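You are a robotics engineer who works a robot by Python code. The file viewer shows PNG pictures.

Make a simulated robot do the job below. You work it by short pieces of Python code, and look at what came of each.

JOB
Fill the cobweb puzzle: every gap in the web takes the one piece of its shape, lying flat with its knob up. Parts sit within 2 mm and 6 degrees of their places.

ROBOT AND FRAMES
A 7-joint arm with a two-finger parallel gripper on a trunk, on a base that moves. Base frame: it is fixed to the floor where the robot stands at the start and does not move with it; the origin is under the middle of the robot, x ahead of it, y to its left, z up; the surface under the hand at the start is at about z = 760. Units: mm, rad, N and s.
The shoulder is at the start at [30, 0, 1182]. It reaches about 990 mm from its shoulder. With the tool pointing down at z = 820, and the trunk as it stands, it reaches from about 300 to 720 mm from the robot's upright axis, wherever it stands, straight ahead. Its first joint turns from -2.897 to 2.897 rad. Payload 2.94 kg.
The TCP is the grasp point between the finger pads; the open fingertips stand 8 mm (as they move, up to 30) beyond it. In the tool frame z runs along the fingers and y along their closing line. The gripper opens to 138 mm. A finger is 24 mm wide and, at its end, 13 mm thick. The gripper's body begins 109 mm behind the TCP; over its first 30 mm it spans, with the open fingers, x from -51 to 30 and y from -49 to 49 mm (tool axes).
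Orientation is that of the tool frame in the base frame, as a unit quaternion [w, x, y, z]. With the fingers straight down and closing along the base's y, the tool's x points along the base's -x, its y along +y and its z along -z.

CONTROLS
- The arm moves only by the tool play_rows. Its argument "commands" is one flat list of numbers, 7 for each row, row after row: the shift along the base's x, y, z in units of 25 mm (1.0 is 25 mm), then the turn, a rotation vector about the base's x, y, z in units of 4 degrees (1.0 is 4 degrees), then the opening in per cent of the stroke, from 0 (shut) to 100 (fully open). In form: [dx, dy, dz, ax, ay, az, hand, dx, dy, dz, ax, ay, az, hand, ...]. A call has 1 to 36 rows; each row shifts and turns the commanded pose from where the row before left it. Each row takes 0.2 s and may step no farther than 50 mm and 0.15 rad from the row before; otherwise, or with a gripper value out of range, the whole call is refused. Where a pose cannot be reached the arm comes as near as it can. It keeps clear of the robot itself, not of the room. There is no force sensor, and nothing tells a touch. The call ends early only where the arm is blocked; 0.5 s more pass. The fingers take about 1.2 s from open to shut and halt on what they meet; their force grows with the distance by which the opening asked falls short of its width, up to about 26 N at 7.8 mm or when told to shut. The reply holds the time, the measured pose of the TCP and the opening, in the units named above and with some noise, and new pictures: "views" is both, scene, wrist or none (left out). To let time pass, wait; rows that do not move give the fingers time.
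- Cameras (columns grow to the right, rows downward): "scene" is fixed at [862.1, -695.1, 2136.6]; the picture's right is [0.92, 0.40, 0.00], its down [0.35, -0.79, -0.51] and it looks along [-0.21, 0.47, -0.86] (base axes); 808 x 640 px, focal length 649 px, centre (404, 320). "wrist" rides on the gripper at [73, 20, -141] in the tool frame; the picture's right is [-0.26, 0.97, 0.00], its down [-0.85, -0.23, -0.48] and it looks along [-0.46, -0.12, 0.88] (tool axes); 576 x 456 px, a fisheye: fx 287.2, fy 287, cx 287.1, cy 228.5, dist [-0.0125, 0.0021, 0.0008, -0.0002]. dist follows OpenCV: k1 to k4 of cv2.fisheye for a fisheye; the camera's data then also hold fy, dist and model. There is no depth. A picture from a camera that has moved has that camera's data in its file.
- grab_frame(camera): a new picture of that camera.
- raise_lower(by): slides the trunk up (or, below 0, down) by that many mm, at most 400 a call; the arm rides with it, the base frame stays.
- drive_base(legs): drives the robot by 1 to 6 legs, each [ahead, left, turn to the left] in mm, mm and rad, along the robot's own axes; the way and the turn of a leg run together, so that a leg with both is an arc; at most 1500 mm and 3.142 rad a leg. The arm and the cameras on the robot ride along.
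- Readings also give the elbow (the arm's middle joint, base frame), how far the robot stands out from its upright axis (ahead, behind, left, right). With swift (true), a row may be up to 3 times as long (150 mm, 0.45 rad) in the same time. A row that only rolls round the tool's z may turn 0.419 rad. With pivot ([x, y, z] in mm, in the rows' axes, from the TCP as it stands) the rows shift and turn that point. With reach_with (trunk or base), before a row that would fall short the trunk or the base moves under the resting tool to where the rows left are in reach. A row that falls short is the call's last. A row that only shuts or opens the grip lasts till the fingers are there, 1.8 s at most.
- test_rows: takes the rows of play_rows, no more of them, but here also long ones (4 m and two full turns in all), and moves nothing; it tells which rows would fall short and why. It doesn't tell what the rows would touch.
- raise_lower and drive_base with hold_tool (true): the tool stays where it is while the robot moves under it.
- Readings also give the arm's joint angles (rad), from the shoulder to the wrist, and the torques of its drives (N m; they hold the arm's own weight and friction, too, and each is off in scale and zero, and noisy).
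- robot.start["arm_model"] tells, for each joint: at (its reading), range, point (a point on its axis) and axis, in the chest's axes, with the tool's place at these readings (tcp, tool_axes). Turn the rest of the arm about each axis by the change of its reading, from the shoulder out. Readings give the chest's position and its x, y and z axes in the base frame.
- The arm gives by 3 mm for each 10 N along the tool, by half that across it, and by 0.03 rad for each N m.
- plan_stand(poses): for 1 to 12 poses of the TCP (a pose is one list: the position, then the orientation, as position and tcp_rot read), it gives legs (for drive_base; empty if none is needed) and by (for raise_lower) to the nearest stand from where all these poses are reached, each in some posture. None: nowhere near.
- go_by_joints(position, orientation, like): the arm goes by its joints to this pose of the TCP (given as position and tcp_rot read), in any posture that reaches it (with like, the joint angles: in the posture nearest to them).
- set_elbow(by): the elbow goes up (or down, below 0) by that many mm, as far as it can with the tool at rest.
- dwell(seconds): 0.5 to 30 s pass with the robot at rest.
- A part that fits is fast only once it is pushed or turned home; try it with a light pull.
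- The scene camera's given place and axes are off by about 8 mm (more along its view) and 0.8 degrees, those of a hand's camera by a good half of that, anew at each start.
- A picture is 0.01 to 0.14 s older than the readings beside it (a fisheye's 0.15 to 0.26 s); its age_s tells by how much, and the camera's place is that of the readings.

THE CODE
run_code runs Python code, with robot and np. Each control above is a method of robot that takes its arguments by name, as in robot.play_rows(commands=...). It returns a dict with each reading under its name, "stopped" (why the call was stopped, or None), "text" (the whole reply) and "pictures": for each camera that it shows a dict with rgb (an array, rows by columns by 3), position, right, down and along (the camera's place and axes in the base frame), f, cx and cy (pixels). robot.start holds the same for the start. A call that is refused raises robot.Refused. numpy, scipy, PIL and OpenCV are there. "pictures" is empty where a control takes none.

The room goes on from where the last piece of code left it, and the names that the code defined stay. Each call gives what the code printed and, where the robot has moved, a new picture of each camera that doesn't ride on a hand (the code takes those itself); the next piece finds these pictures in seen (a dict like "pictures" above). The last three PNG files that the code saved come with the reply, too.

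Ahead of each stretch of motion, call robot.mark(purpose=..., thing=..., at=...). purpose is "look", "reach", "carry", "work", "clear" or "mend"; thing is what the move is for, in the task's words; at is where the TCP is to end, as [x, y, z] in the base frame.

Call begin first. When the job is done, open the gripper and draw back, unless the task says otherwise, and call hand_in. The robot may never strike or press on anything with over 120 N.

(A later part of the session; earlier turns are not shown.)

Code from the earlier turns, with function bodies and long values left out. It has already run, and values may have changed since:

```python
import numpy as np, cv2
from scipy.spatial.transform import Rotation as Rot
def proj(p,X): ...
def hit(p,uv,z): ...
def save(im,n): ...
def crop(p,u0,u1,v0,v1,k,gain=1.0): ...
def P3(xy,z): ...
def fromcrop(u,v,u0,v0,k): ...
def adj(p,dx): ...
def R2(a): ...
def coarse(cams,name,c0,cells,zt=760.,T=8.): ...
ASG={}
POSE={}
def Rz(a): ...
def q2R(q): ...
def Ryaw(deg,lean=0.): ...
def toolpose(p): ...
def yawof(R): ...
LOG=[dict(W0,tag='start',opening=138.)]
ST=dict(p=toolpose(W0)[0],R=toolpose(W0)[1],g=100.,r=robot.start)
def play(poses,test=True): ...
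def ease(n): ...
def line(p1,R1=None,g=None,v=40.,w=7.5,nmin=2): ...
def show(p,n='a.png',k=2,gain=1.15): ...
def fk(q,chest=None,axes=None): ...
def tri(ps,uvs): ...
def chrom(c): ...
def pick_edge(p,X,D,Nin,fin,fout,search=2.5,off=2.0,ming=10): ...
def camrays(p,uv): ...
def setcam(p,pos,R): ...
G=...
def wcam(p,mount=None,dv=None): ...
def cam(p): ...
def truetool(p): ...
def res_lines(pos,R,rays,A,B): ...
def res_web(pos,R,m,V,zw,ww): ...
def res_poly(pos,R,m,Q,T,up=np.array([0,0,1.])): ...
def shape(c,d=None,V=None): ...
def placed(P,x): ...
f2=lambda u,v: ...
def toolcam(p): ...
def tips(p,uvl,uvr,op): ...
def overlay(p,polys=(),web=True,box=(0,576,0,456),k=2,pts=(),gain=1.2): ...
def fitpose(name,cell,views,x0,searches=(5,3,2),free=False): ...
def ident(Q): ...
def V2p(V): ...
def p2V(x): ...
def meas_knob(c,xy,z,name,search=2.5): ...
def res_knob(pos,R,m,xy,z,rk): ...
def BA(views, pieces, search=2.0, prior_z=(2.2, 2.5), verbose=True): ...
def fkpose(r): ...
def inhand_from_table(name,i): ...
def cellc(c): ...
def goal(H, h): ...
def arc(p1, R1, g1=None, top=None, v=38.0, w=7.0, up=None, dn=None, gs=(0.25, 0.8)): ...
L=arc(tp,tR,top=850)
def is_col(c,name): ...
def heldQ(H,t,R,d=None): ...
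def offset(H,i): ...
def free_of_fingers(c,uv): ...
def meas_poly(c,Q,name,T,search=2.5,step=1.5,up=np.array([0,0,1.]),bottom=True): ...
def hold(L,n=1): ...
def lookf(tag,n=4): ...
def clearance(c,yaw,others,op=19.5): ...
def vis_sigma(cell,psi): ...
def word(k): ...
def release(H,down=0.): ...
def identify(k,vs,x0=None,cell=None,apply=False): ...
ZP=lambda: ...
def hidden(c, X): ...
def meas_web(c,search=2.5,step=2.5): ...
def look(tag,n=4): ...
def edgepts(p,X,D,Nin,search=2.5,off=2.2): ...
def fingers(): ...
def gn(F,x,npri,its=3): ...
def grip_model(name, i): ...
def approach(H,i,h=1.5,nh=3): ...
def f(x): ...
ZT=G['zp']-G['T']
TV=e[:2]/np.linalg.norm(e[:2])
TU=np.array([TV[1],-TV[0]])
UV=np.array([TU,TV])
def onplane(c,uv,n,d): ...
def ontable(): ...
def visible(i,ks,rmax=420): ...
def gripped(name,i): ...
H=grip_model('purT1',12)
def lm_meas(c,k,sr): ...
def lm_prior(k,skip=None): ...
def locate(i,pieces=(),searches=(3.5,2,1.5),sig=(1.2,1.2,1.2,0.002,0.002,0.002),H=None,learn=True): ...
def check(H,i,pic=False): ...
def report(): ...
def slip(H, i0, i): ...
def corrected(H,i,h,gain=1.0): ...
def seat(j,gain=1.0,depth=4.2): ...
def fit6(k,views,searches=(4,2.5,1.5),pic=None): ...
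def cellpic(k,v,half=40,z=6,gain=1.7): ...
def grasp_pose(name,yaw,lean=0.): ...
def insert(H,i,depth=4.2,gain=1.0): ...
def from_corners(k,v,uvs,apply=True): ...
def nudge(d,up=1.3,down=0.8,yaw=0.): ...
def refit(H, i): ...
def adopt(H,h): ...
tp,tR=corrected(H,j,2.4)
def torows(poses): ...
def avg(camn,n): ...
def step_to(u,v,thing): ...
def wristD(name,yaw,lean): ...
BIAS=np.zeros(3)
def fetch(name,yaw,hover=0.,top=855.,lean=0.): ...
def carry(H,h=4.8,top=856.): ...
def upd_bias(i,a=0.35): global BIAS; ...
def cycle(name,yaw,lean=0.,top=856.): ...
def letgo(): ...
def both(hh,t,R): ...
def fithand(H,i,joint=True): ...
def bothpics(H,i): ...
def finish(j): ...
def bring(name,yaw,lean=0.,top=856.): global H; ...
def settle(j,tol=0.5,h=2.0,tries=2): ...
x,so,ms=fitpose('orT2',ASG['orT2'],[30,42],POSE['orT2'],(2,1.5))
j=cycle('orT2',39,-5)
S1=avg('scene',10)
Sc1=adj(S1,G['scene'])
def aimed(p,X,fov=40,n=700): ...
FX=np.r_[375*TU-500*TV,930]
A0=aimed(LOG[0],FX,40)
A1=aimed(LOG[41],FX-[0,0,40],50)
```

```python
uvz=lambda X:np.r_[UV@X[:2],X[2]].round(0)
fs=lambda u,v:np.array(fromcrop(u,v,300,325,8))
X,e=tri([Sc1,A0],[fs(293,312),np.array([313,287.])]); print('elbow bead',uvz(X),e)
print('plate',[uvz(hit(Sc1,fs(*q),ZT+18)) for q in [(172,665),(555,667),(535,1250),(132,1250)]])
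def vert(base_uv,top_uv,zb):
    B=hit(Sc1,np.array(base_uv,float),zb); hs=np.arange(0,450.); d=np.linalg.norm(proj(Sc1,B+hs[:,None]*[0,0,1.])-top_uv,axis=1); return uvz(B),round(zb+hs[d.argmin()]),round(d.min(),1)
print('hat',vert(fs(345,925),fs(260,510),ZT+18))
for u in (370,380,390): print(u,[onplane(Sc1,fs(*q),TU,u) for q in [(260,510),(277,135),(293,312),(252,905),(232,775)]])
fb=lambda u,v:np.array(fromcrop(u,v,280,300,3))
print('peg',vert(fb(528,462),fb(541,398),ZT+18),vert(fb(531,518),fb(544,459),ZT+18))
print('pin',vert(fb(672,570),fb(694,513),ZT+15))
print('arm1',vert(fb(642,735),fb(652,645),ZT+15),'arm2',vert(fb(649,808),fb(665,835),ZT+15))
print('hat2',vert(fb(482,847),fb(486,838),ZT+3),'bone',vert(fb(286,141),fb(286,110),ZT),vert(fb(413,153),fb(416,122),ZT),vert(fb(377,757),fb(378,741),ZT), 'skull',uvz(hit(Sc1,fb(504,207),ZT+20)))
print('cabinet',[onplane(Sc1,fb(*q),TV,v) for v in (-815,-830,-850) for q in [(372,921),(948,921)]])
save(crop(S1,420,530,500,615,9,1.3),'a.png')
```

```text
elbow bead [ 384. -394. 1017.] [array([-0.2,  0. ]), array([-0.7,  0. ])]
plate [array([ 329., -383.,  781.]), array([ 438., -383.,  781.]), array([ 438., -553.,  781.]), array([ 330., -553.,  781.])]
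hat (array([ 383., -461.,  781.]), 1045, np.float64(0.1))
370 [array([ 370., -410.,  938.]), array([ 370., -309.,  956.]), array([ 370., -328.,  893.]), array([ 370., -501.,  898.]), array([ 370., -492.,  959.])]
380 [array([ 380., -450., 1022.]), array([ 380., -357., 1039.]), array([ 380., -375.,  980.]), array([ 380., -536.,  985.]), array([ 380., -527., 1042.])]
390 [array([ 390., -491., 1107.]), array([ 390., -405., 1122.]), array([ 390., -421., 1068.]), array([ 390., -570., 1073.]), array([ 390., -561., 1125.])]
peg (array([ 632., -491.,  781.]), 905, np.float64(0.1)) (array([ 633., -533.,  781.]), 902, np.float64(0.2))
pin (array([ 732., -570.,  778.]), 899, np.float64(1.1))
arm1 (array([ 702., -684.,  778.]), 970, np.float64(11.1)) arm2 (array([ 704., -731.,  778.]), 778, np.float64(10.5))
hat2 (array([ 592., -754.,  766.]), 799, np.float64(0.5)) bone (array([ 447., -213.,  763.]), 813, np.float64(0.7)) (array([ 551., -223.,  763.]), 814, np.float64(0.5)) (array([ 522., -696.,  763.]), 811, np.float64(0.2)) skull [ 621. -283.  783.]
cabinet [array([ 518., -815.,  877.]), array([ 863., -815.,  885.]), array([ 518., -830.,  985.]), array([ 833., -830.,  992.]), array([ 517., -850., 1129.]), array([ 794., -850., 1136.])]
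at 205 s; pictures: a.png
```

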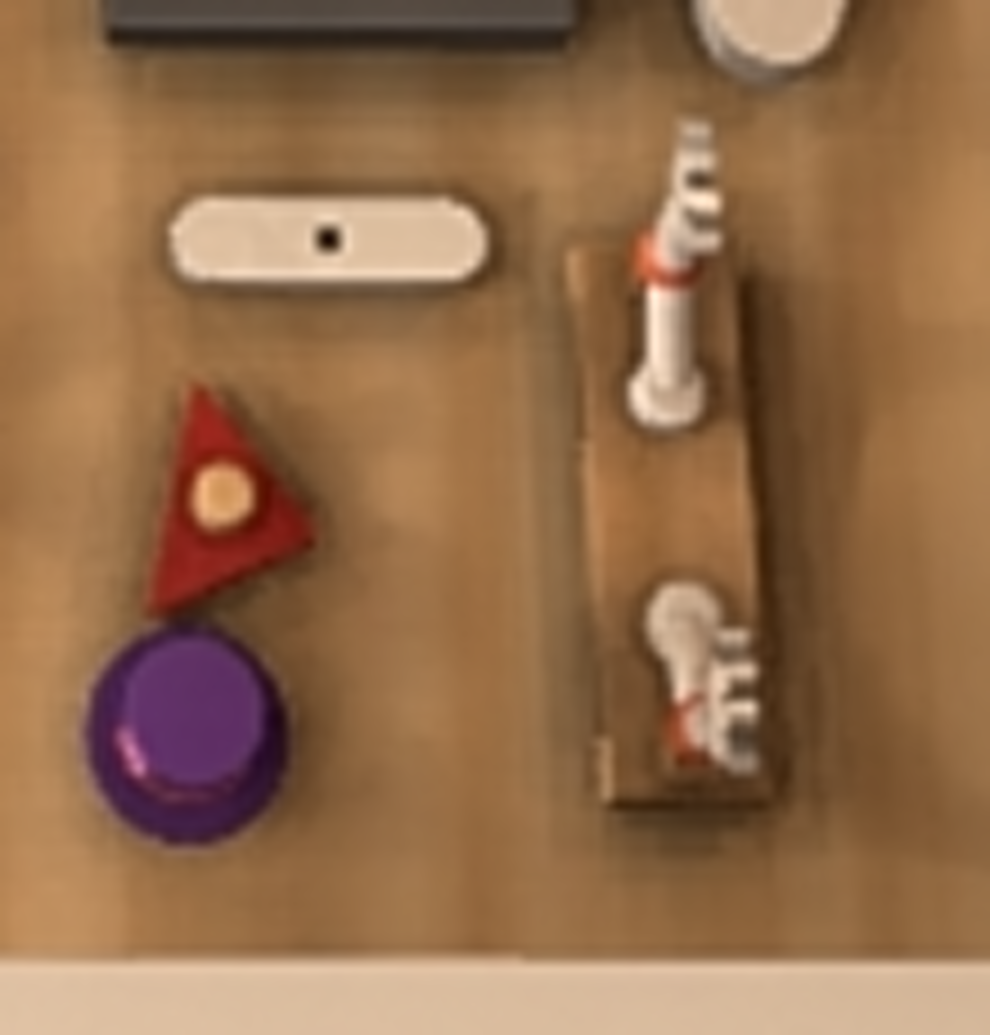

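```python
vs=[v for v,p in enumerate(LOG) if 'mw' in p and visible(v,['pur3'],380)]; print(vs)
vs=[v for v in vs if LOG[v]['tag'][:4]=='over']
x,so,ms=fitpose('pur3',(2,2),vs,POSE['pur3'],(4,3,2,1.5)); print(x,POSE['pur3'],np.std(so.fun),[len(m['k']) for m in ms]); POSE['pur3']=x; identify('pur3',vs)
def W3(u,v,z): return np.r_[u*TU+v*TV,z]
OBS=[('figure',W3(383,-461,790),W3(383,-461,1030),32),('fig L arm',W3(384,-430,990),W3(384,-392,1017),14),('fig L hand',W3(384,-392,1017),W3(384,-372,1070),16),
 ('fig R arm',W3(384,-490,990),W3(384,-548,1017),14),('fig R hand',W3(384,-548,1017),W3(384,-548,1072),18),('legs',W3(375,-440,785),W3(375,-495,785),30),
 ('peg',W3(632,-491,780),W3(632,-491,905),6),('peg',W3(633,-533,780),W3(633,-533,905),6),('pin',W3(732,-570,780),W3(732,-570,900),6),
 ('arm1',W3(702,-684,780),W3(702,-650,885),14),('arm2',W3(704,-731,780),W3(704,-775,885),14),('hat',W3(592,-754,765),W3(592,-754,786),15),
 ('bone',W3(447,-213,765),W3(447,-213,805),10),('bone',W3(551,-223,765),W3(551,-223,805),10),('bone',W3(522,-696,765),W3(522,-696,803),10),('bone',W3(380,-288,765),W3(380,-288,803),10),('skull',W3(621,-283,783),W3(621,-283,784),24)]
def segd(P,A,B):
    d=B-A; t=np.clip((P-A)@d/(d@d),0,1); return np.linalg.norm(P-A-t[:,None]*d,axis=1)
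HS=[(0,y,20,11) for y in (-16,16)]+[(0,y,-5,15) for y in (-22,22)]+[(0,y,-40,16) for y in (-28,28)]+[(0,y,-75,17) for y in (-32,32)]+[(x,y,z,22) for x in (-33,12) for y in (-31,0,31) for z in (-127,-160)]+[(70,20,-152,24),(45,15,-175,18),(0,0,-205,48),(0,0,-240,50),(0,0,-272,58)]
HS=np.array(HS,float)
def clear_of(poses,sh,Hh=None,swiv=(-50,0,50)):
    best={}
    for n,(p,R,g) in enumerate(poses):
        P=p+HS[:,:3]@R.T; r=HS[:,3].copy(); lab=['hand']*len(P)
        if Hh is not None:
            Q=heldQ(Hh,p,R)-[0,0,5]; P=np.vstack([P,Q,(Q+np.roll(Q,1,0))/2]); r=np.r_[r,[6]*2*len(Q)]; lab+=['piece']*2*len(Q)
        w=p-R[:,2]*272; d=w-sh; L=min(np.linalg.norm(d),712); d/=np.linalg.norm(d); a=(361**2+L*L-351.7**2)/(2*L); hh=np.sqrt(max(361**2-a*a,0)); up=np.array([0,0,1.])-d*d[2]; up/=np.linalg.norm(up)
        for s_ in swiv:
            el=sh+a*d+hh*Rot.from_rotvec(d*np.radians(s_)).apply(up); k=np.linspace(0.1,1,8)[:,None]
            P=np.vstack([P,w+(el-w)*k,sh+(el-sh)*k]); r=np.r_[r,[48]*8,[60]*8]; lab+=['arm%d'%s_]*16
        ds=[(nm,segd(P,A,B)-ro-r) for nm,A,B,ro in OBS]; u=P[:,:2]@UV.T
        ds+=[('back wall',822-u[:,0]-r),('cabinet',np.where(u[:,0]+r>510,u[:,1]+830-r,999))]
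        for nm,dd in ds:
            m=dd.argmin()
            if dd[m]<best.get(nm,(1e9,))[0]: best[nm]=(round(float(dd[m])),lab[m],n)
    print(sorted([(v[0],k,v[1],v[2]) for k,v in best.items()])[:6])
def shoulder(): return np.array(ST['r']['chest position'])+np.array(ST['r']['chest axes'][0])*30
def fakeH(name,yaw,lean=0.):
    tp,tR=grasp_pose(name,yaw,lean); return dict(name=name,p=tR.T@(np.r_[POSE[name][:2],G['zp']]-tp),R=tR.T@Rz(POSE[name][2]))
keep=dict(ST)
tp,tR=grasp_pose('pur3',146); L=arc(tp,tR,top=872,dn=0.4); clear_of(L,shoulder()); print(len(L),robot.test_rows(commands=torows(L))['text'])
ST['p'],ST['R']=tp,tR; Hf=fakeH('pur3',146); L=arc(*goal(Hf,4.8),top=882,up=0.35); clear_of(L,shoulder(),Hf); print(len(L))
ST.update(keep)
```

```text
[]
[541.2667226  -78.44181292   1.94062865] [541.2667226  -78.44181292   1.94062865] 0.0 []
Traceback (most recent call last):
  File "code75", line 4, in <module>
    x,so,ms=fitpose('pur3',(2,2),vs,POSE['pur3'],(4,3,2,1.5)); print(x,POSE['pur3'],np.std(so.fun),[len(m['k']) for m in ms]); POSE['pur3']=x; identify('pur3',vs)
                                                                                                                                               ~~~~~~~~^^^^^^^^^^^
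  File "code26", line 5, in identify
    print(k,ASG[k],np.linalg.norm(np.roll(Q,-1,0)-Q,axis=1).round(1),'rms',round(np.std(so.fun),2),[(c,round(float(e),1),round(np.degrees(x[2]))) for e,c,x in I[:3]],I[0][2].round(2),np.bincount(np.concatenate([m['k'] for m in ms])))
                                                                                                                                                                                                   ~~~~~~~~~~~~~~^^^^^^^^^^^^^^^^^^^^^^
ValueError: need at least one array to concatenate
at 205 s; pictures: none, as the robot has not moved
```

```python
vs=[34,43,56,28,41,42]
x,so,ms=fitpose('pur3',(2,2),vs,POSE['pur3'],(4,3,2,1.5)); print(x,POSE['pur3'],np.std(so.fun),[len(m['k']) for m in ms]); POSE['pur3']=x; identify('pur3',vs)
def W3(u,v,z): return np.r_[u*TU+v*TV,z]
OBS=[('figure',W3(383,-461,790),W3(383,-461,1030),32),('fig L arm',W3(384,-430,990),W3(384,-392,1017),14),('fig L hand',W3(384,-392,1017),W3(384,-372,1070),16),
 ('fig R arm',W3(384,-490,990),W3(384,-548,1017),14),('fig R hand',W3(384,-548,1017),W3(384,-548,1072),18),('legs',W3(375,-440,785),W3(375,-495,785),30),
 ('peg',W3(632,-491,780),W3(632,-491,905),6),('peg',W3(633,-533,780),W3(633,-533,905),6),('pin',W3(732,-570,780),W3(732,-570,900),6),
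 ('arm1',W3(702,-684,780),W3(702,-650,885),14),('arm2',W3(704,-731,780),W3(704,-775,885),14),('hat',W3(592,-754,765),W3(592,-754,786),15),
 ('bone',W3(447,-213,765),W3(447,-213,805),10),('bone',W3(551,-223,765),W3(551,-223,805),10),('bone',W3(522,-696,765),W3(522,-696,803),10),('bone',W3(380,-288,765),W3(380,-288,803),10),('skull',W3(621,-283,783),W3(621,-283,784),24)]
def segd(P,A,B):
    d=B-A; t=np.clip((P-A)@d/(d@d),0,1); return np.linalg.norm(P-A-t[:,None]*d,axis=1)
HS=[(0,y,20,11) for y in (-16,16)]+[(0,y,-5,15) for y in (-22,22)]+[(0,y,-40,16) for y in (-28,28)]+[(0,y,-75,17) for y in (-32,32)]+[(x,y,z,22) for x in (-33,12) for y in (-31,0,31) for z in (-127,-160)]+[(70,20,-152,24),(45,15,-175,18),(0,0,-205,48),(0,0,-240,50),(0,0,-272,58)]
HS=np.array(HS,float)
def clear_of(poses,sh,Hh=None,swiv=(-50,0,50)):
    best={}
    for n,(p,R,g) in enumerate(poses):
        P=p+HS[:,:3]@R.T; r=HS[:,3].copy(); lab=['hand']*len(P)
        if Hh is not None:
            Q=heldQ(Hh,p,R)-[0,0,5]; P=np.vstack([P,Q,(Q+np.roll(Q,1,0))/2]); r=np.r_[r,[6]*2*len(Q)]; lab+=['piece']*2*len(Q)
        w=p-R[:,2]*272; d=w-sh; L=min(np.linalg.norm(d),712); d/=np.linalg.norm(d); a=(361**2+L*L-351.7**2)/(2*L); hh=np.sqrt(max(361**2-a*a,0)); up=np.array([0,0,1.])-d*d[2]; up/=np.linalg.norm(up)
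        for s_ in swiv:
            el=sh+a*d+hh*Rot.from_rotvec(d*np.radians(s_)).apply(up); k=np.linspace(0.1,1,8)[:,None]
            P=np.vstack([P,w+(el-w)*k,sh+(el-sh)*k]); r=np.r_[r,[48]*8,[60]*8]; lab+=['arm%d'%s_]*16
        ds=[(nm,segd(P,A,B)-ro-r) for nm,A,B,ro in OBS]; u=P[:,:2]@UV.T
        ds+=[('back wall',822-u[:,0]-r),('cabinet',np.where(u[:,0]+r>510,u[:,1]+830-r,999))]
        for nm,dd in ds:
            m=dd.argmin()
            if dd[m]<best.get(nm,(1e9,))[0]: best[nm]=(round(float(dd[m])),lab[m],n)
    print(sorted([(v[0],k,v[1],v[2]) for k,v in best.items()])[:6])
def shoulder(): return np.array(ST['r']['chest position'])+np.array(ST['r']['chest axes'][0])*30
def fakeH(name,yaw,lean=0.):
    tp,tR=grasp_pose(name,yaw,lean); return dict(name=name,p=tR.T@(np.r_[POSE[name][:2],G['zp']]-tp),R=tR.T@Rz(POSE[name][2]))
keep=dict(ST)
try:
    tp,tR=grasp_pose('pur3',146); L=arc(tp,tR,top=872,dn=0.4); clear_of(L,shoulder()); print(len(L),robot.test_rows(commands=torows(L))['text'])
    ST['p'],ST['R']=tp,tR; Hf=fakeH('pur3',146); L=arc(*goal(Hf,4.8),top=882,up=0.35); clear_of(L,shoulder(),Hf); print(len(L))
finally: ST.update(keep)
r=ST['r']; sh=shoulder(); w=ST['p']-ST['R'][:,2]*272; d=(w-sh)/np.linalg.norm(w-sh); up=np.array([0,0,1.])-d*d[2]; up/=np.linalg.norm(up); e=np.array(r['elbow'])-sh; print('swivel now',np.degrees(np.arctan2(np.cross(d,up)@e,up@e)))
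```

```text
[540.11259274 -77.80710458   1.9419903 ] [541.2667226  -78.44181292   1.94062865] 0.24778442202856454 [126, 101, 66, 106, 60, 37]
pur3 (2, 2) [28.4 92.5 31.  70.7] rms 0.22 [((2, 2), 0.4, 111), ((0, 1), 3.6, -136), ((4, 2), 4.3, 20)] [540.12 -77.95   1.94] [ 21 163 169 138]
[(26, 'bone', 'hand', 9), (46, 'fig L hand', 'hand', 16), (68, 'fig L arm', 'hand', 13), (93, 'figure', 'hand', 16), (100, 'skull', 'hand', 16), (117, 'legs', 'hand', 16)]
17 every row is in reach
[(25, 'bone', 'piece', 0), (46, 'fig L hand', 'hand', 0), (65, 'fig L arm', 'hand', 6), (93, 'figure', 'hand', 3), (94, 'skull', 'piece', 1), (95, 'legs', 'piece', 1)]
27
swivel now 42.540535871067206
at 205 s; pictures: scene
```

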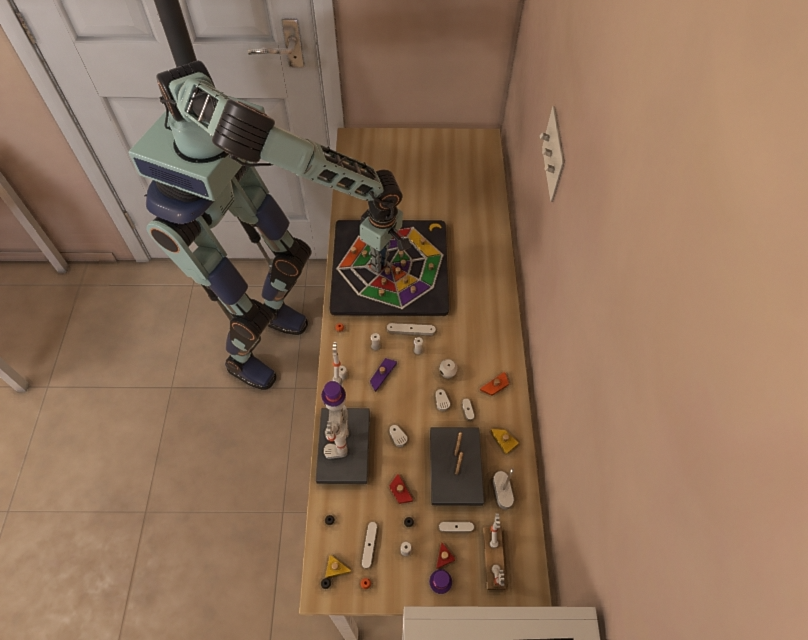

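```python
def fetch(name,yaw,hover=0.,top=855.,lean=0.,g1=20.,L=None,**kw):
    tp,tR=grasp_pose(name,yaw,lean); robot.mark(purpose='reach',thing=word(name),at=tp.round(1).tolist()); tp=tp-BIAS*[1,1,0]+[0,0,0.3]
    if L is None: L=arc(tp+[0,0,hover],tR,g1=g1,top=max(top,ST['p'][2]),w=7.6,**kw)
    else: L=L(tp+[0,0,hover],tR)
    clear_of(L,shoulder())
    L=hold(L,2) if hover else hold(L,1)+[(tp,tR,0.)]*3
    if len(L)>36: play(L[:-3]); play(L[-3:],False)
    else: play(L)
    return lookf(('hover ' if hover else 'grip ')+name)
def carry(H,h=4.8,top=856.,L=None,**kw):
    tp,tR=goal(H,h); robot.mark(purpose='carry',thing=word(H['name'])+' to its gap in the web',at=goal(H,-5)[0].round(1).tolist())
    L=arc(tp-BIAS*[1,1,0],tR,top=top,w=7.6,**kw) if L is None else L(tp-BIAS*[1,1,0],tR)
    clear_of(L,shoulder(),H); L=hold(L,3)
    if len(L)>36: play(L[:36]); play(L[36:],False)
    else: play(L)
    return lookf('over '+H['name'])
def got(name,i):
    global H
    H=gripped(name,i); H['i0']=i; show(LOG[i],'b.png'); upd_bias(i,0.2); assert 11<LOG[i]['opening']<14.5
def over(j):
    check(H,j); upd_bias(j,0.3); bothpics(H,j); show(LOG[j],'c.png'); return j
letgo(); got('pur3',fetch('pur3',146,top=872,dn=0.4)); j=over(carry(H,top=882,up=0.35))
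```

```text
underside off gap [-0.09  0.33 -2.7 ] turn [-0.09 -0.16  0.08] worst edge 0.37
rows 2 clock 205.7 pos [408.3, 189.3, 811.9] open 13.2 q [0.651, 1.117, 0.822, 1.82, -1.082, 0.841, -2.183] stopped None
rows 1 clock 206.3 pos [408.4, 189.3, 811.9] open 19.7 q [0.651, 1.117, 0.822, 1.82, -1.082, 0.84, -2.183] stopped None
[(27, 'bone', 'hand', 9), (46, 'fig L hand', 'hand', 16), (68, 'fig L arm', 'hand', 12), (93, 'figure', 'hand', 13), (100, 'skull', 'hand', 16), (117, 'legs', 'hand', 16)]
rows 21 clock 211.3 pos [541.2, -77.7, 802.3] open 13.0 q [0.78, 1.388, 0.784, 0.979, -0.913, 1.075, -2.585] stopped None
64 grip pur3 tool [540.49 -77.99 803.05] -cmd [ 0.33 -0.87  1.23] rot-cmd [-0.13  0.09 -0.39] read-cmd [ 1.  -0.6  0.5] open 13.0
view 64 web pts 84 mad 0.07 lm pts 0 mad None dv [ 0.62  0.01 -0.07] [-0.   -0.   -0.02] true-cmd [ 0.95 -0.86  1.16] [-0.13  0.09 -0.41]
in hand [-1.53  0.66 30.96] moved [-0.69  0.08] -0.35 mad 0.26 [23 69  0 15]
[(23, 'bone', 'piece', 0), (46, 'fig L hand', 'hand', 0), (65, 'fig L arm', 'hand', 5), (93, 'figure', 'hand', 0), (95, 'legs', 'piece', 1), (95, 'skull', 'piece', 1)]
rows 28 clock 217.0 pos [362.4, 132.9, 823.7] open 13.0 q [0.431, 0.799, 0.318, 2.054, -0.641, 0.389, -0.199] stopped None
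65 over pur3 tool [363.05 132.2  823.52] -cmd [ 1.56 -0.58 -0.49] rot-cmd [-0.28  0.24 -0.22] read-cmd [ 0.9  0.1 -0.3] open 13.0
view 65 web pts 132 mad 0.14 lm pts 935 mad 0.24 dv [ 0.08 -0.19  0.35] [ 0.12 -0.01  0.01] true-cmd [ 1.64 -0.77 -0.14] [-0.16  0.23 -0.21]
hand: shift [-0.04  0.   -0.01] turn [-0.09  0.04 -0.02] mad now 0.38 [23  0  0  9]
underside off gap [ 0.78 -0.36  4.64] turn [-0.26  0.27 -0.23] worst edge 0.87
at 217 s; pictures: scene, b.png, a.png, c.png
```

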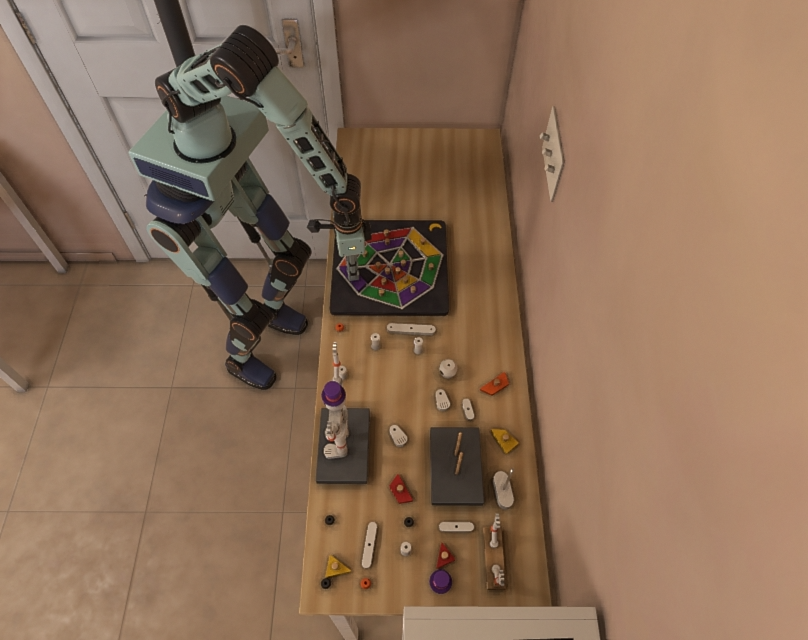

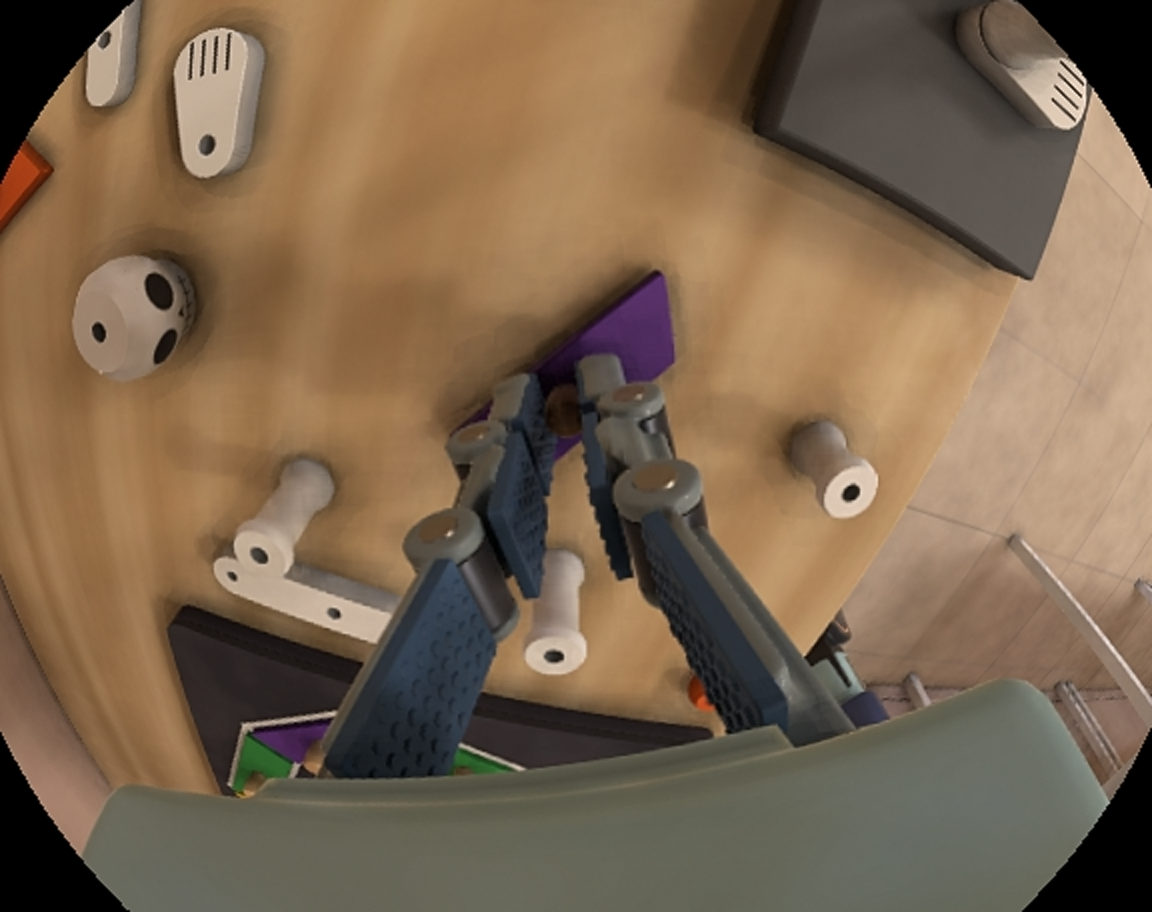

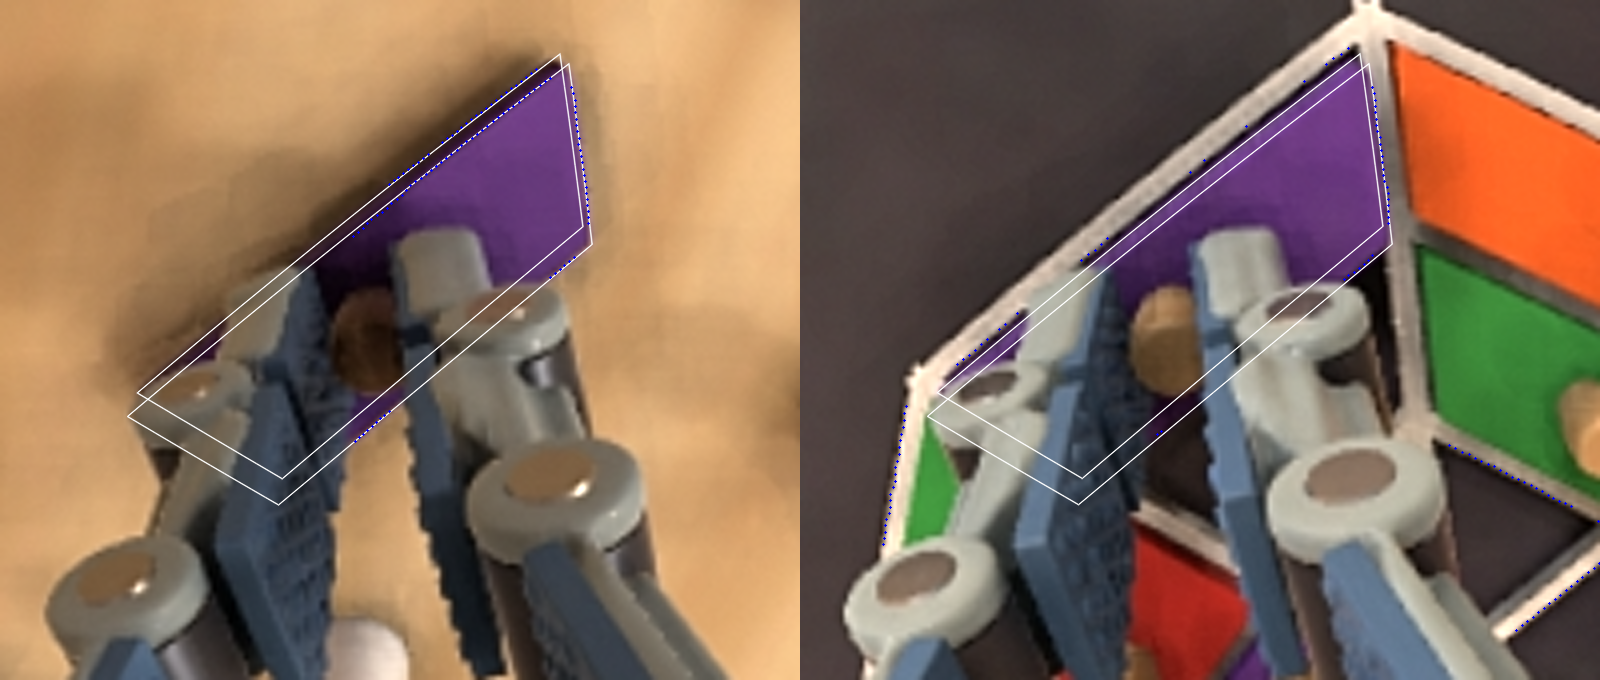

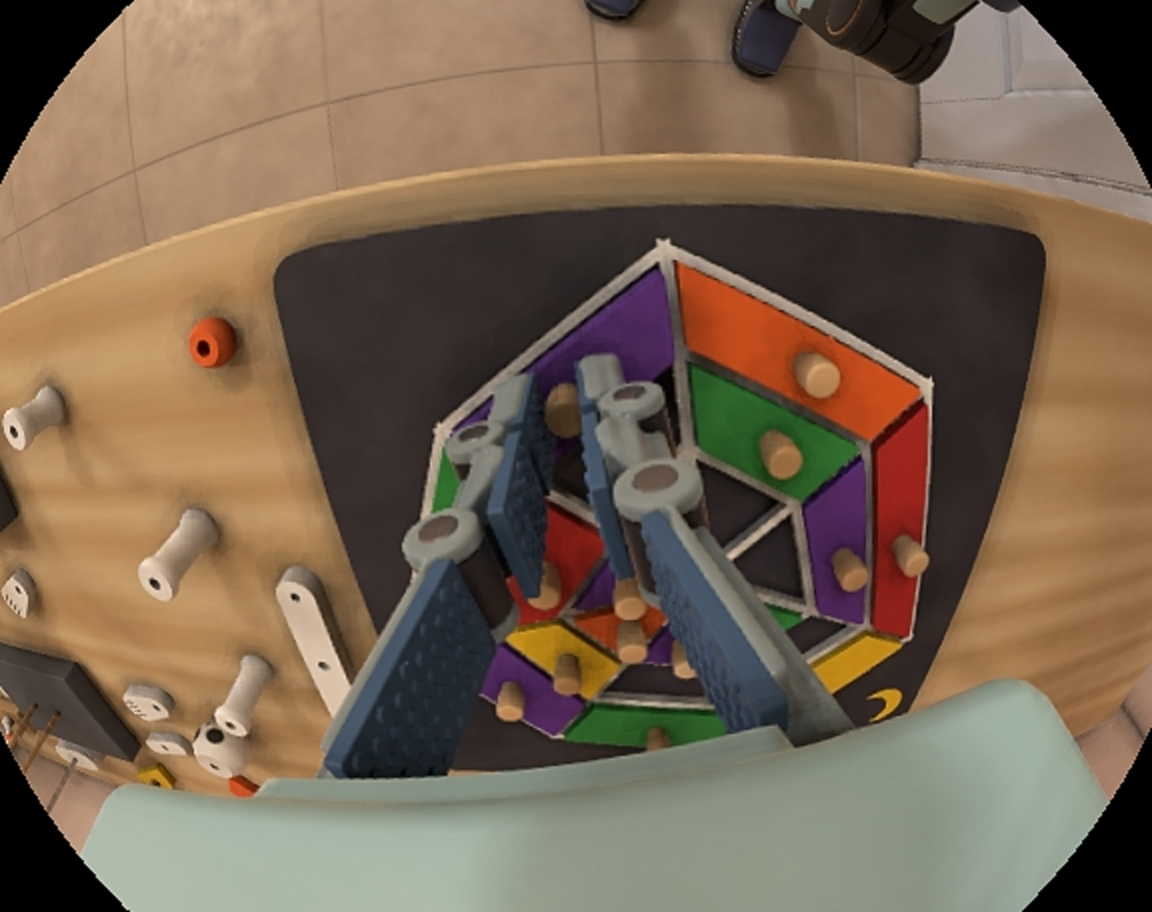

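```python
i=finish(j)
```

```text
underside off gap [ 0.78 -0.36  4.64] turn [-0.26  0.27 -0.23] worst edge 0.87
rows 5 clock 218.1 pos [361.1, 132.0, 821.2] open 13.0 q [0.429, 0.803, 0.309, 2.061, -0.646, 0.368, -0.195] stopped None
66 low pur3 tool [361.97 131.84 820.05] -cmd [ 1.11 -1.19 -1.31] rot-cmd [-0.17 -0.12 -0.29] read-cmd [ 0.2 -1.  -0.2] open 13.0
view 66 web pts 102 mad 0.16 lm pts 925 mad 0.25 dv [ 0.07 -0.13  0.62] [ 0.11  0.02 -0.04] true-cmd [ 1.18 -1.31 -0.69] [-0.06 -0.1  -0.34]
hand: shift [-0.04 -0.03 -0.01] turn [-0.09  0.04 -0.07] mad now 0.38 [23  0  0 15]
underside off gap [ 0.02 -0.53  1.46] turn [-0.01 -0.19 -0.3 ] worst edge 0.67
rows 5 clock 219.2 pos [361.2, 132.0, 821.2] open 13.0 q [0.429, 0.803, 0.309, 2.061, -0.646, 0.368, -0.195] stopped None
67 low pur3 tool [361.95 131.82 820.03] -cmd [ 1.05 -1.6  -1.27] rot-cmd [-0.18 -0.21 -0.46] read-cmd [ 0.3 -1.4 -0.1] open 13.0
view 67 web pts 94 mad 0.16 lm pts 933 mad 0.24 dv [ 0.21 -0.17  0.7 ] [ 0.11  0.02 -0.04] true-cmd [ 1.26 -1.77 -0.57] [-0.08 -0.19 -0.5 ]
hand: shift [-0.03 -0.03 -0.01] turn [-0.08  0.04 -0.06] mad now 0.42 [23  0  0 13]
underside off gap [ 0.14 -0.59  1.52] turn [-0.03 -0.19 -0.27] worst edge 0.64
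rows 5 clock 220.3 pos [361.0, 133.0, 814.4] open 13.0 q [0.419, 0.819, 0.302, 2.051, -0.651, 0.372, -0.194] stopped None
68 in pur3 tool [362.09 131.77 815.71] -cmd [ 1.23 -2.03  0.12] rot-cmd [-0.28  0.25 -0.16] read-cmd [ 0.1 -0.8 -1.2] open 13.0
view 68 web pts 107 mad 0.16 lm pts 908 mad 0.25 dv [ 0.84  0.9  -0.2 ] [ 0.05 -0.01 -0.02] true-cmd [ 2.07 -1.13 -0.07] [-0.24  0.24 -0.18]
hand: shift [-0.01  0.   -0.01] turn [-0.08  0.04 -0.01] mad now 0.26 [23  0  0 14]
underside off gap [ 0.54  0.35 -3.71] turn [-0.17  0.34  0.23] worst edge 0.71
[-0.67, -12.95, 1.93, -3.63, 0.04, 0.02, 0.06] [-0.35, -12.71, 1.89, -4.07, 0.13, 0.1, -0.04]
at 220 s; pictures: scene, a.png
```

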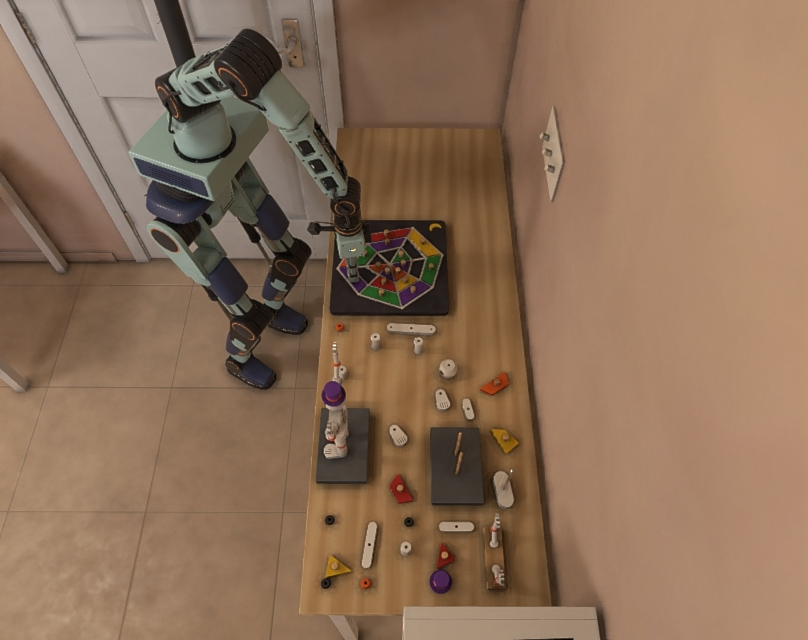

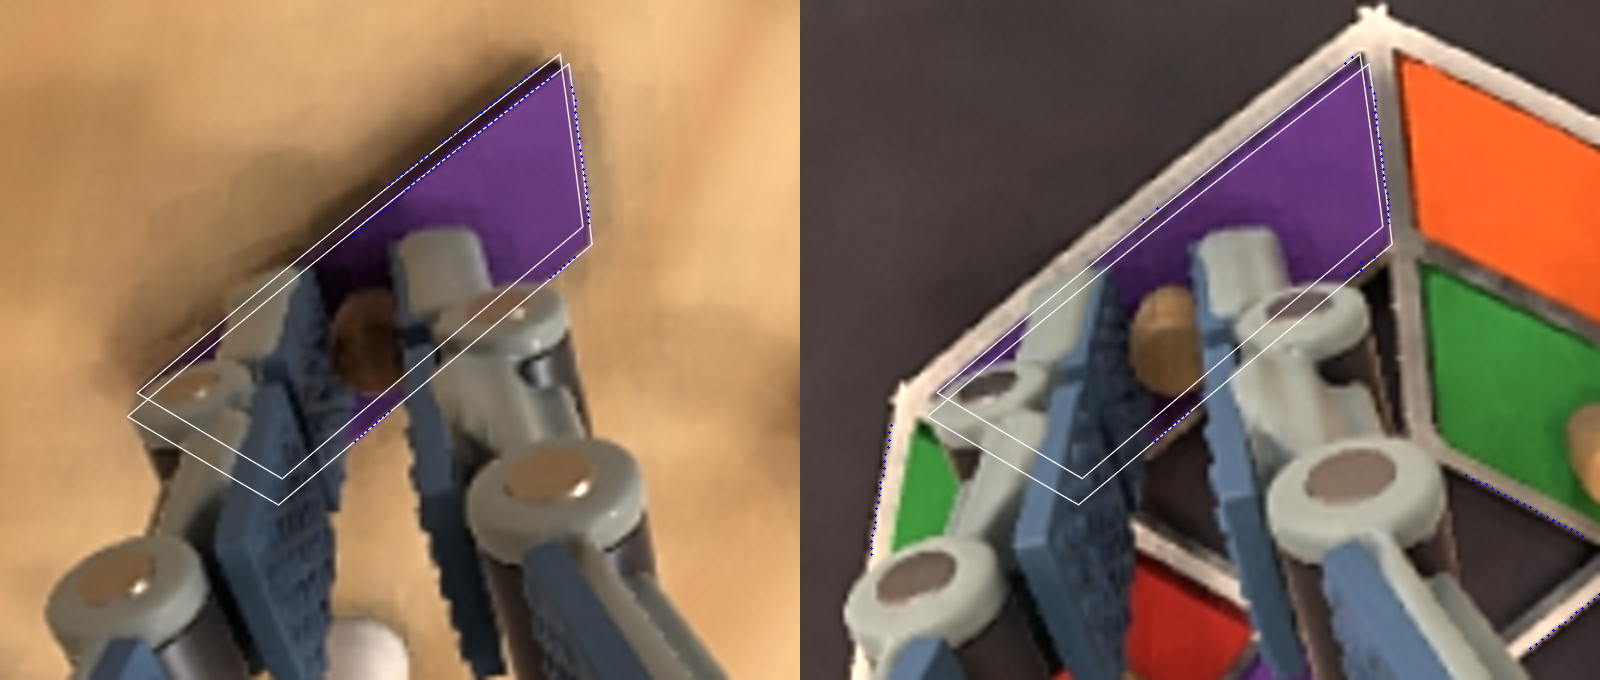

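```python
letgo()
sh=shoulder(); base_v=(UV@np.array(ST['r']['chest position'][:2]))[1]; dv_=-335-base_v; print(UV@np.array(ST['r']['chest position'][:2]),dv_)
tp,tR=grasp_pose('or2',1,-6); robot.mark(purpose='reach',thing=word('or2'),at=tp.round(1).tolist())
p1=W3(685,-316-dv_,880); L=arc(p1,tR,g1=20.,top=880,w=7.6,up=0.7)
clear_of(L,sh)
for s_ in np.linspace(0,1,5): clear_of([(p1+np.r_[TV*dv_*s_,0],tR,0)],sh+np.r_[TV*dv_*s_,0])
play(L)
```

```text
underside off gap [ 0.54  0.35 -3.71] turn [-0.17  0.34  0.23] worst edge 0.71
rows 1 clock 220.9 pos [361.0, 133.0, 814.5] open 18.7 q [0.419, 0.819, 0.302, 2.051, -0.651, 0.372, -0.194] stopped None
[  6.66033341 211.14566053] -546.1456605257208
[(85, 'back wall', 'hand', 16), (157, 'bone', 'hand', 0), (277, 'fig L hand', 'arm50', 0), (298, 'skull', 'hand', 0), (304, 'fig L arm', 'hand', 1), (354, 'figure', 'hand', 1)]
[(85, 'back wall', 'hand', 0), (431, 'fig L hand', 'arm50', 0), (433, 'bone', 'hand', 0), (467, 'skull', 'hand', 0), (474, 'fig L arm', 'arm50', 0), (512, 'figure', 'arm50', 0)]
[(85, 'back wall', 'hand', 0), (307, 'bone', 'hand', 0), (310, 'fig L hand', 'arm50', 0), (336, 'skull', 'hand', 0), (359, 'fig L arm', 'arm50', 0), (391, 'figure', 'arm50', 0)]
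[(85, 'back wall', 'hand', 0), (193, 'bone', 'hand', 0), (204, 'fig L hand', 'arm50', 0), (209, 'skull', 'hand', 0), (259, 'fig L arm', 'arm50', 0), (280, 'figure', 'arm50', 0)]
[(85, 'back wall', 'hand', 0), (96, 'skull', 'hand', 0), (123, 'bone', 'hand', 0), (137, 'fig L hand', 'arm50', 0), (192, 'figure', 'arm50', 0), (194, 'fig L arm', 'arm50', 0)]
[(71, 'skull', 'hand', 0), (85, 'back wall', 'hand', 0), (121, 'fig L hand', 'arm50', 0), (134, 'peg', 'hand', 0), (145, 'figure', 'arm50', 0), (146, 'fig R hand', 'arm50', 0)]
rows 17 clock 224.8 pos [538.7, 479.5, 880.2] open 26.7 q [-0.309, 1.052, 0.279, 1.19, -0.375, 0.855, 0.67] stopped None
at 225 s; pictures: scene
```

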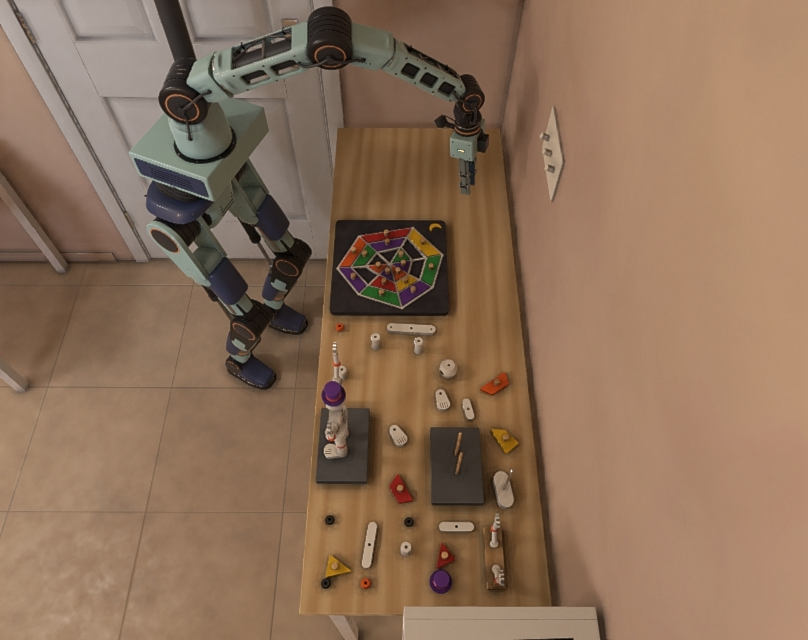

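```python
def step_to(u,v,thing):
    r0=ST['r']; b=np.array(r0['chest position'][:2]); h0=np.arctan2(r0['chest axes'][0][1],r0['chest axes'][0][0])
    d=u*TU+v*TV-b; leg=R2(h0).T@d
    robot.mark(purpose='reach',thing=thing,at=(ST['p']+np.r_[d,0]).round(1).tolist())
    r=robot.drive_base(legs=[[float(leg[0]),float(leg[1]),0.]]); print(leg,r['text']); ST['r']=r; b1=np.array(r['chest position'][:2]); h1=np.arctan2(r['chest axes'][0][1],r['chest axes'][0][0])
    Rr=Rz(h1-h0); ST['p']=Rr@(ST['p']-np.r_[b,0])+np.r_[b1,0]; ST['R']=Rr@ST['R']; print('base u,v',UV@b1); return r
step_to(5,-335,word('or2'))
i=lookf('stand C'); show(LOG[i],'b.png')
save(overlay(LOG[i],[P3(placed(shape(ASG[k]),POSE[k]),G['zp']) for k in ['or2','yel3','red3']]),'a.png')
```

```text
[ 212.18075887 -503.33180132] clock: 229.6
position: [753.8, -10.4, 878.7]
tcp_rot: [0.052, -0.012, 0.999, 0.003]
opening: 26.7
joint angles: [-0.309, 1.051, 0.279, 1.192, -0.375, 0.852, 0.668]
joint torques: [-0.63, -17.43, 2.11, -8.98, 0.04, -0.13, -0.02]
elbow: [481.6, -186.2, 1332.5]
trunk travel left (down, up): [-401.0, 53.0]
robot x, y, heading: [138.2, -300.9, 0.017]
stands out: [656.0, 283.0, 330.0, 283.0]
chest position: [141.9, -299.5, 1180.4]
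chest axes: [[0.9999, 0.0166, -0.0001], [-0.0166, 0.9999, 0.0003], [0.0001, -0.0003, 1.0]]
base u,v [  12.03108302 -331.19648706]
69 stand C tool [754.64  -7.64 879.67] -cmd [ 0.39 -1.02 -0.33] rot-cmd [ 0.35  0.13 -0.22] read-cmd [-0.5 -3.8 -1.3] open 26.7
at 230 s; pictures: scene, b.png, a.png
```

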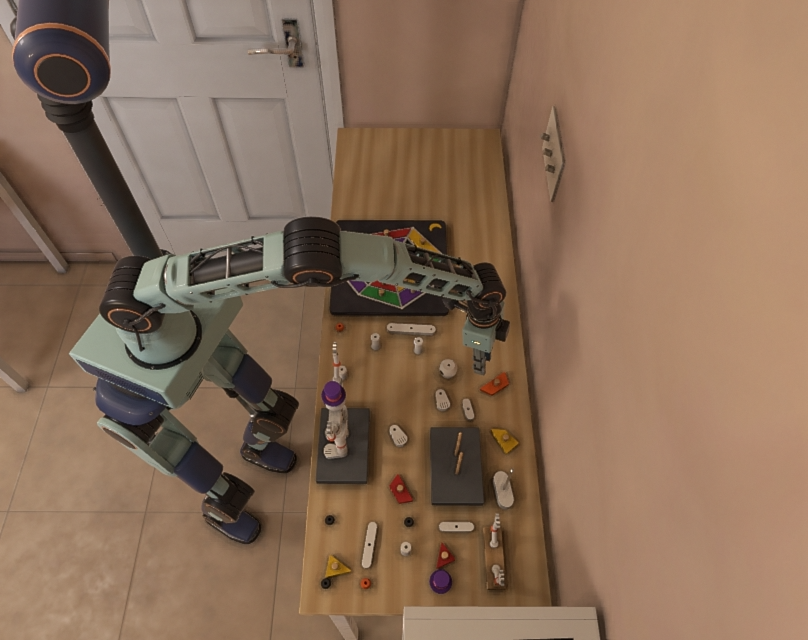

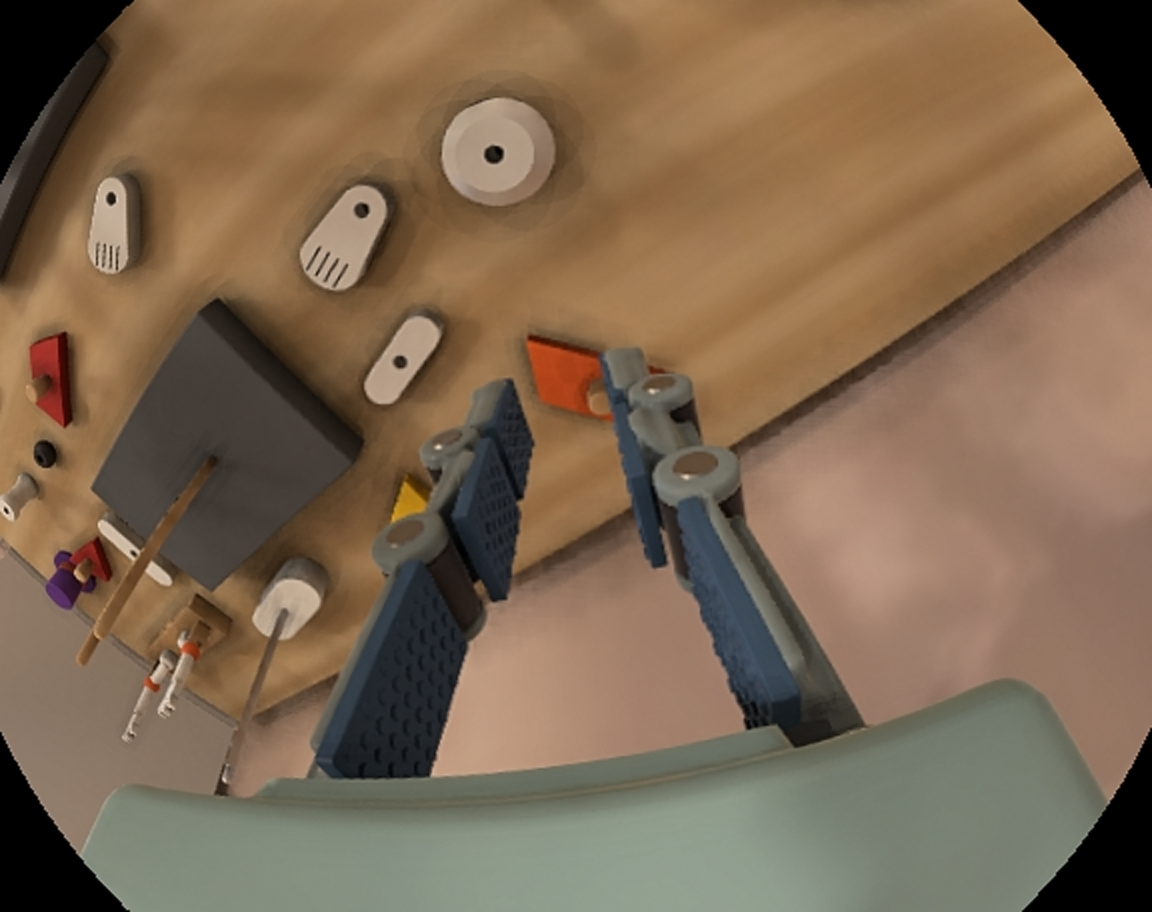

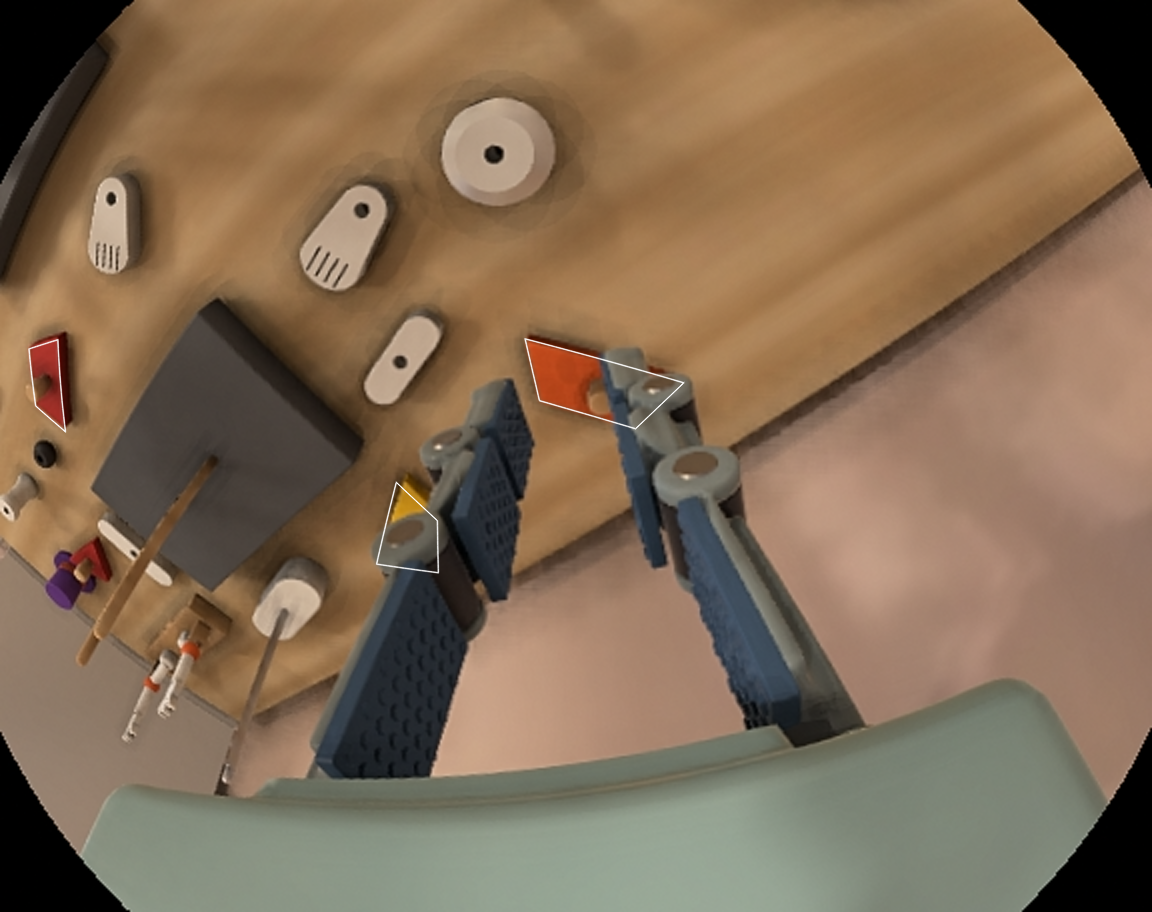

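```python
import inspect
locate(69,['or2'])
for k in ['or2','red3','yel3']:
    try: identify(k,[69])
    except Exception as e: print(k,e)
print(POSE['or2'],POSE['red3'],POSE['yel3'])
show(LOG[69],'a.png')
print(truetool(LOG[69])[0], ST['p'], wristD('or2',1,-6))
```

```text
view 69 web pts 0 mad 0.18 lm pts 0 mad None dv [-0.72 -0.2   0.48] [-0.   -0.01 -0.04] true-cmd [-0.33 -1.22  0.15] [ 0.35  0.12 -0.25]
or2 (6, 1) [33.7 77.4 31.7 49.4] rms 0.12 [((6, 1), 0.2, 89), ((1, 1), 1.7, -27), ((3, 1), 3.7, -123)] [797.52   1.24   1.56] [ 0 46 17 18]
red3 (5, 1) [37.8 67.6 26.  43.7] rms 0.24 [((3, 1), 2.5, 136), ((5, 1), 4.9, 37), ((1, 1), 6.0, -128)] [ 689.71 -323.26    2.37] [14 16 13  6]
yel3 (2, 1) [33.1 69.5 36.2 43.3] rms 0.4 [((2, 1), 1.7, -9), ((4, 1), 4.8, -96), ((5, 1), 4.9, -136)] [ 861.91 -121.59   -0.16] [14 16]
[797.57872533   1.21209983   1.55532013] [ 693.20392861 -320.62480918    0.74847629] [ 862.35272529 -123.63035044   -0.14340777]
[753.92499588  -7.83843929 880.15230716] [754.25035564  -6.61940154 880.        ] (674, [704.0, -303.0])
at 230 s; pictures: a.png
```

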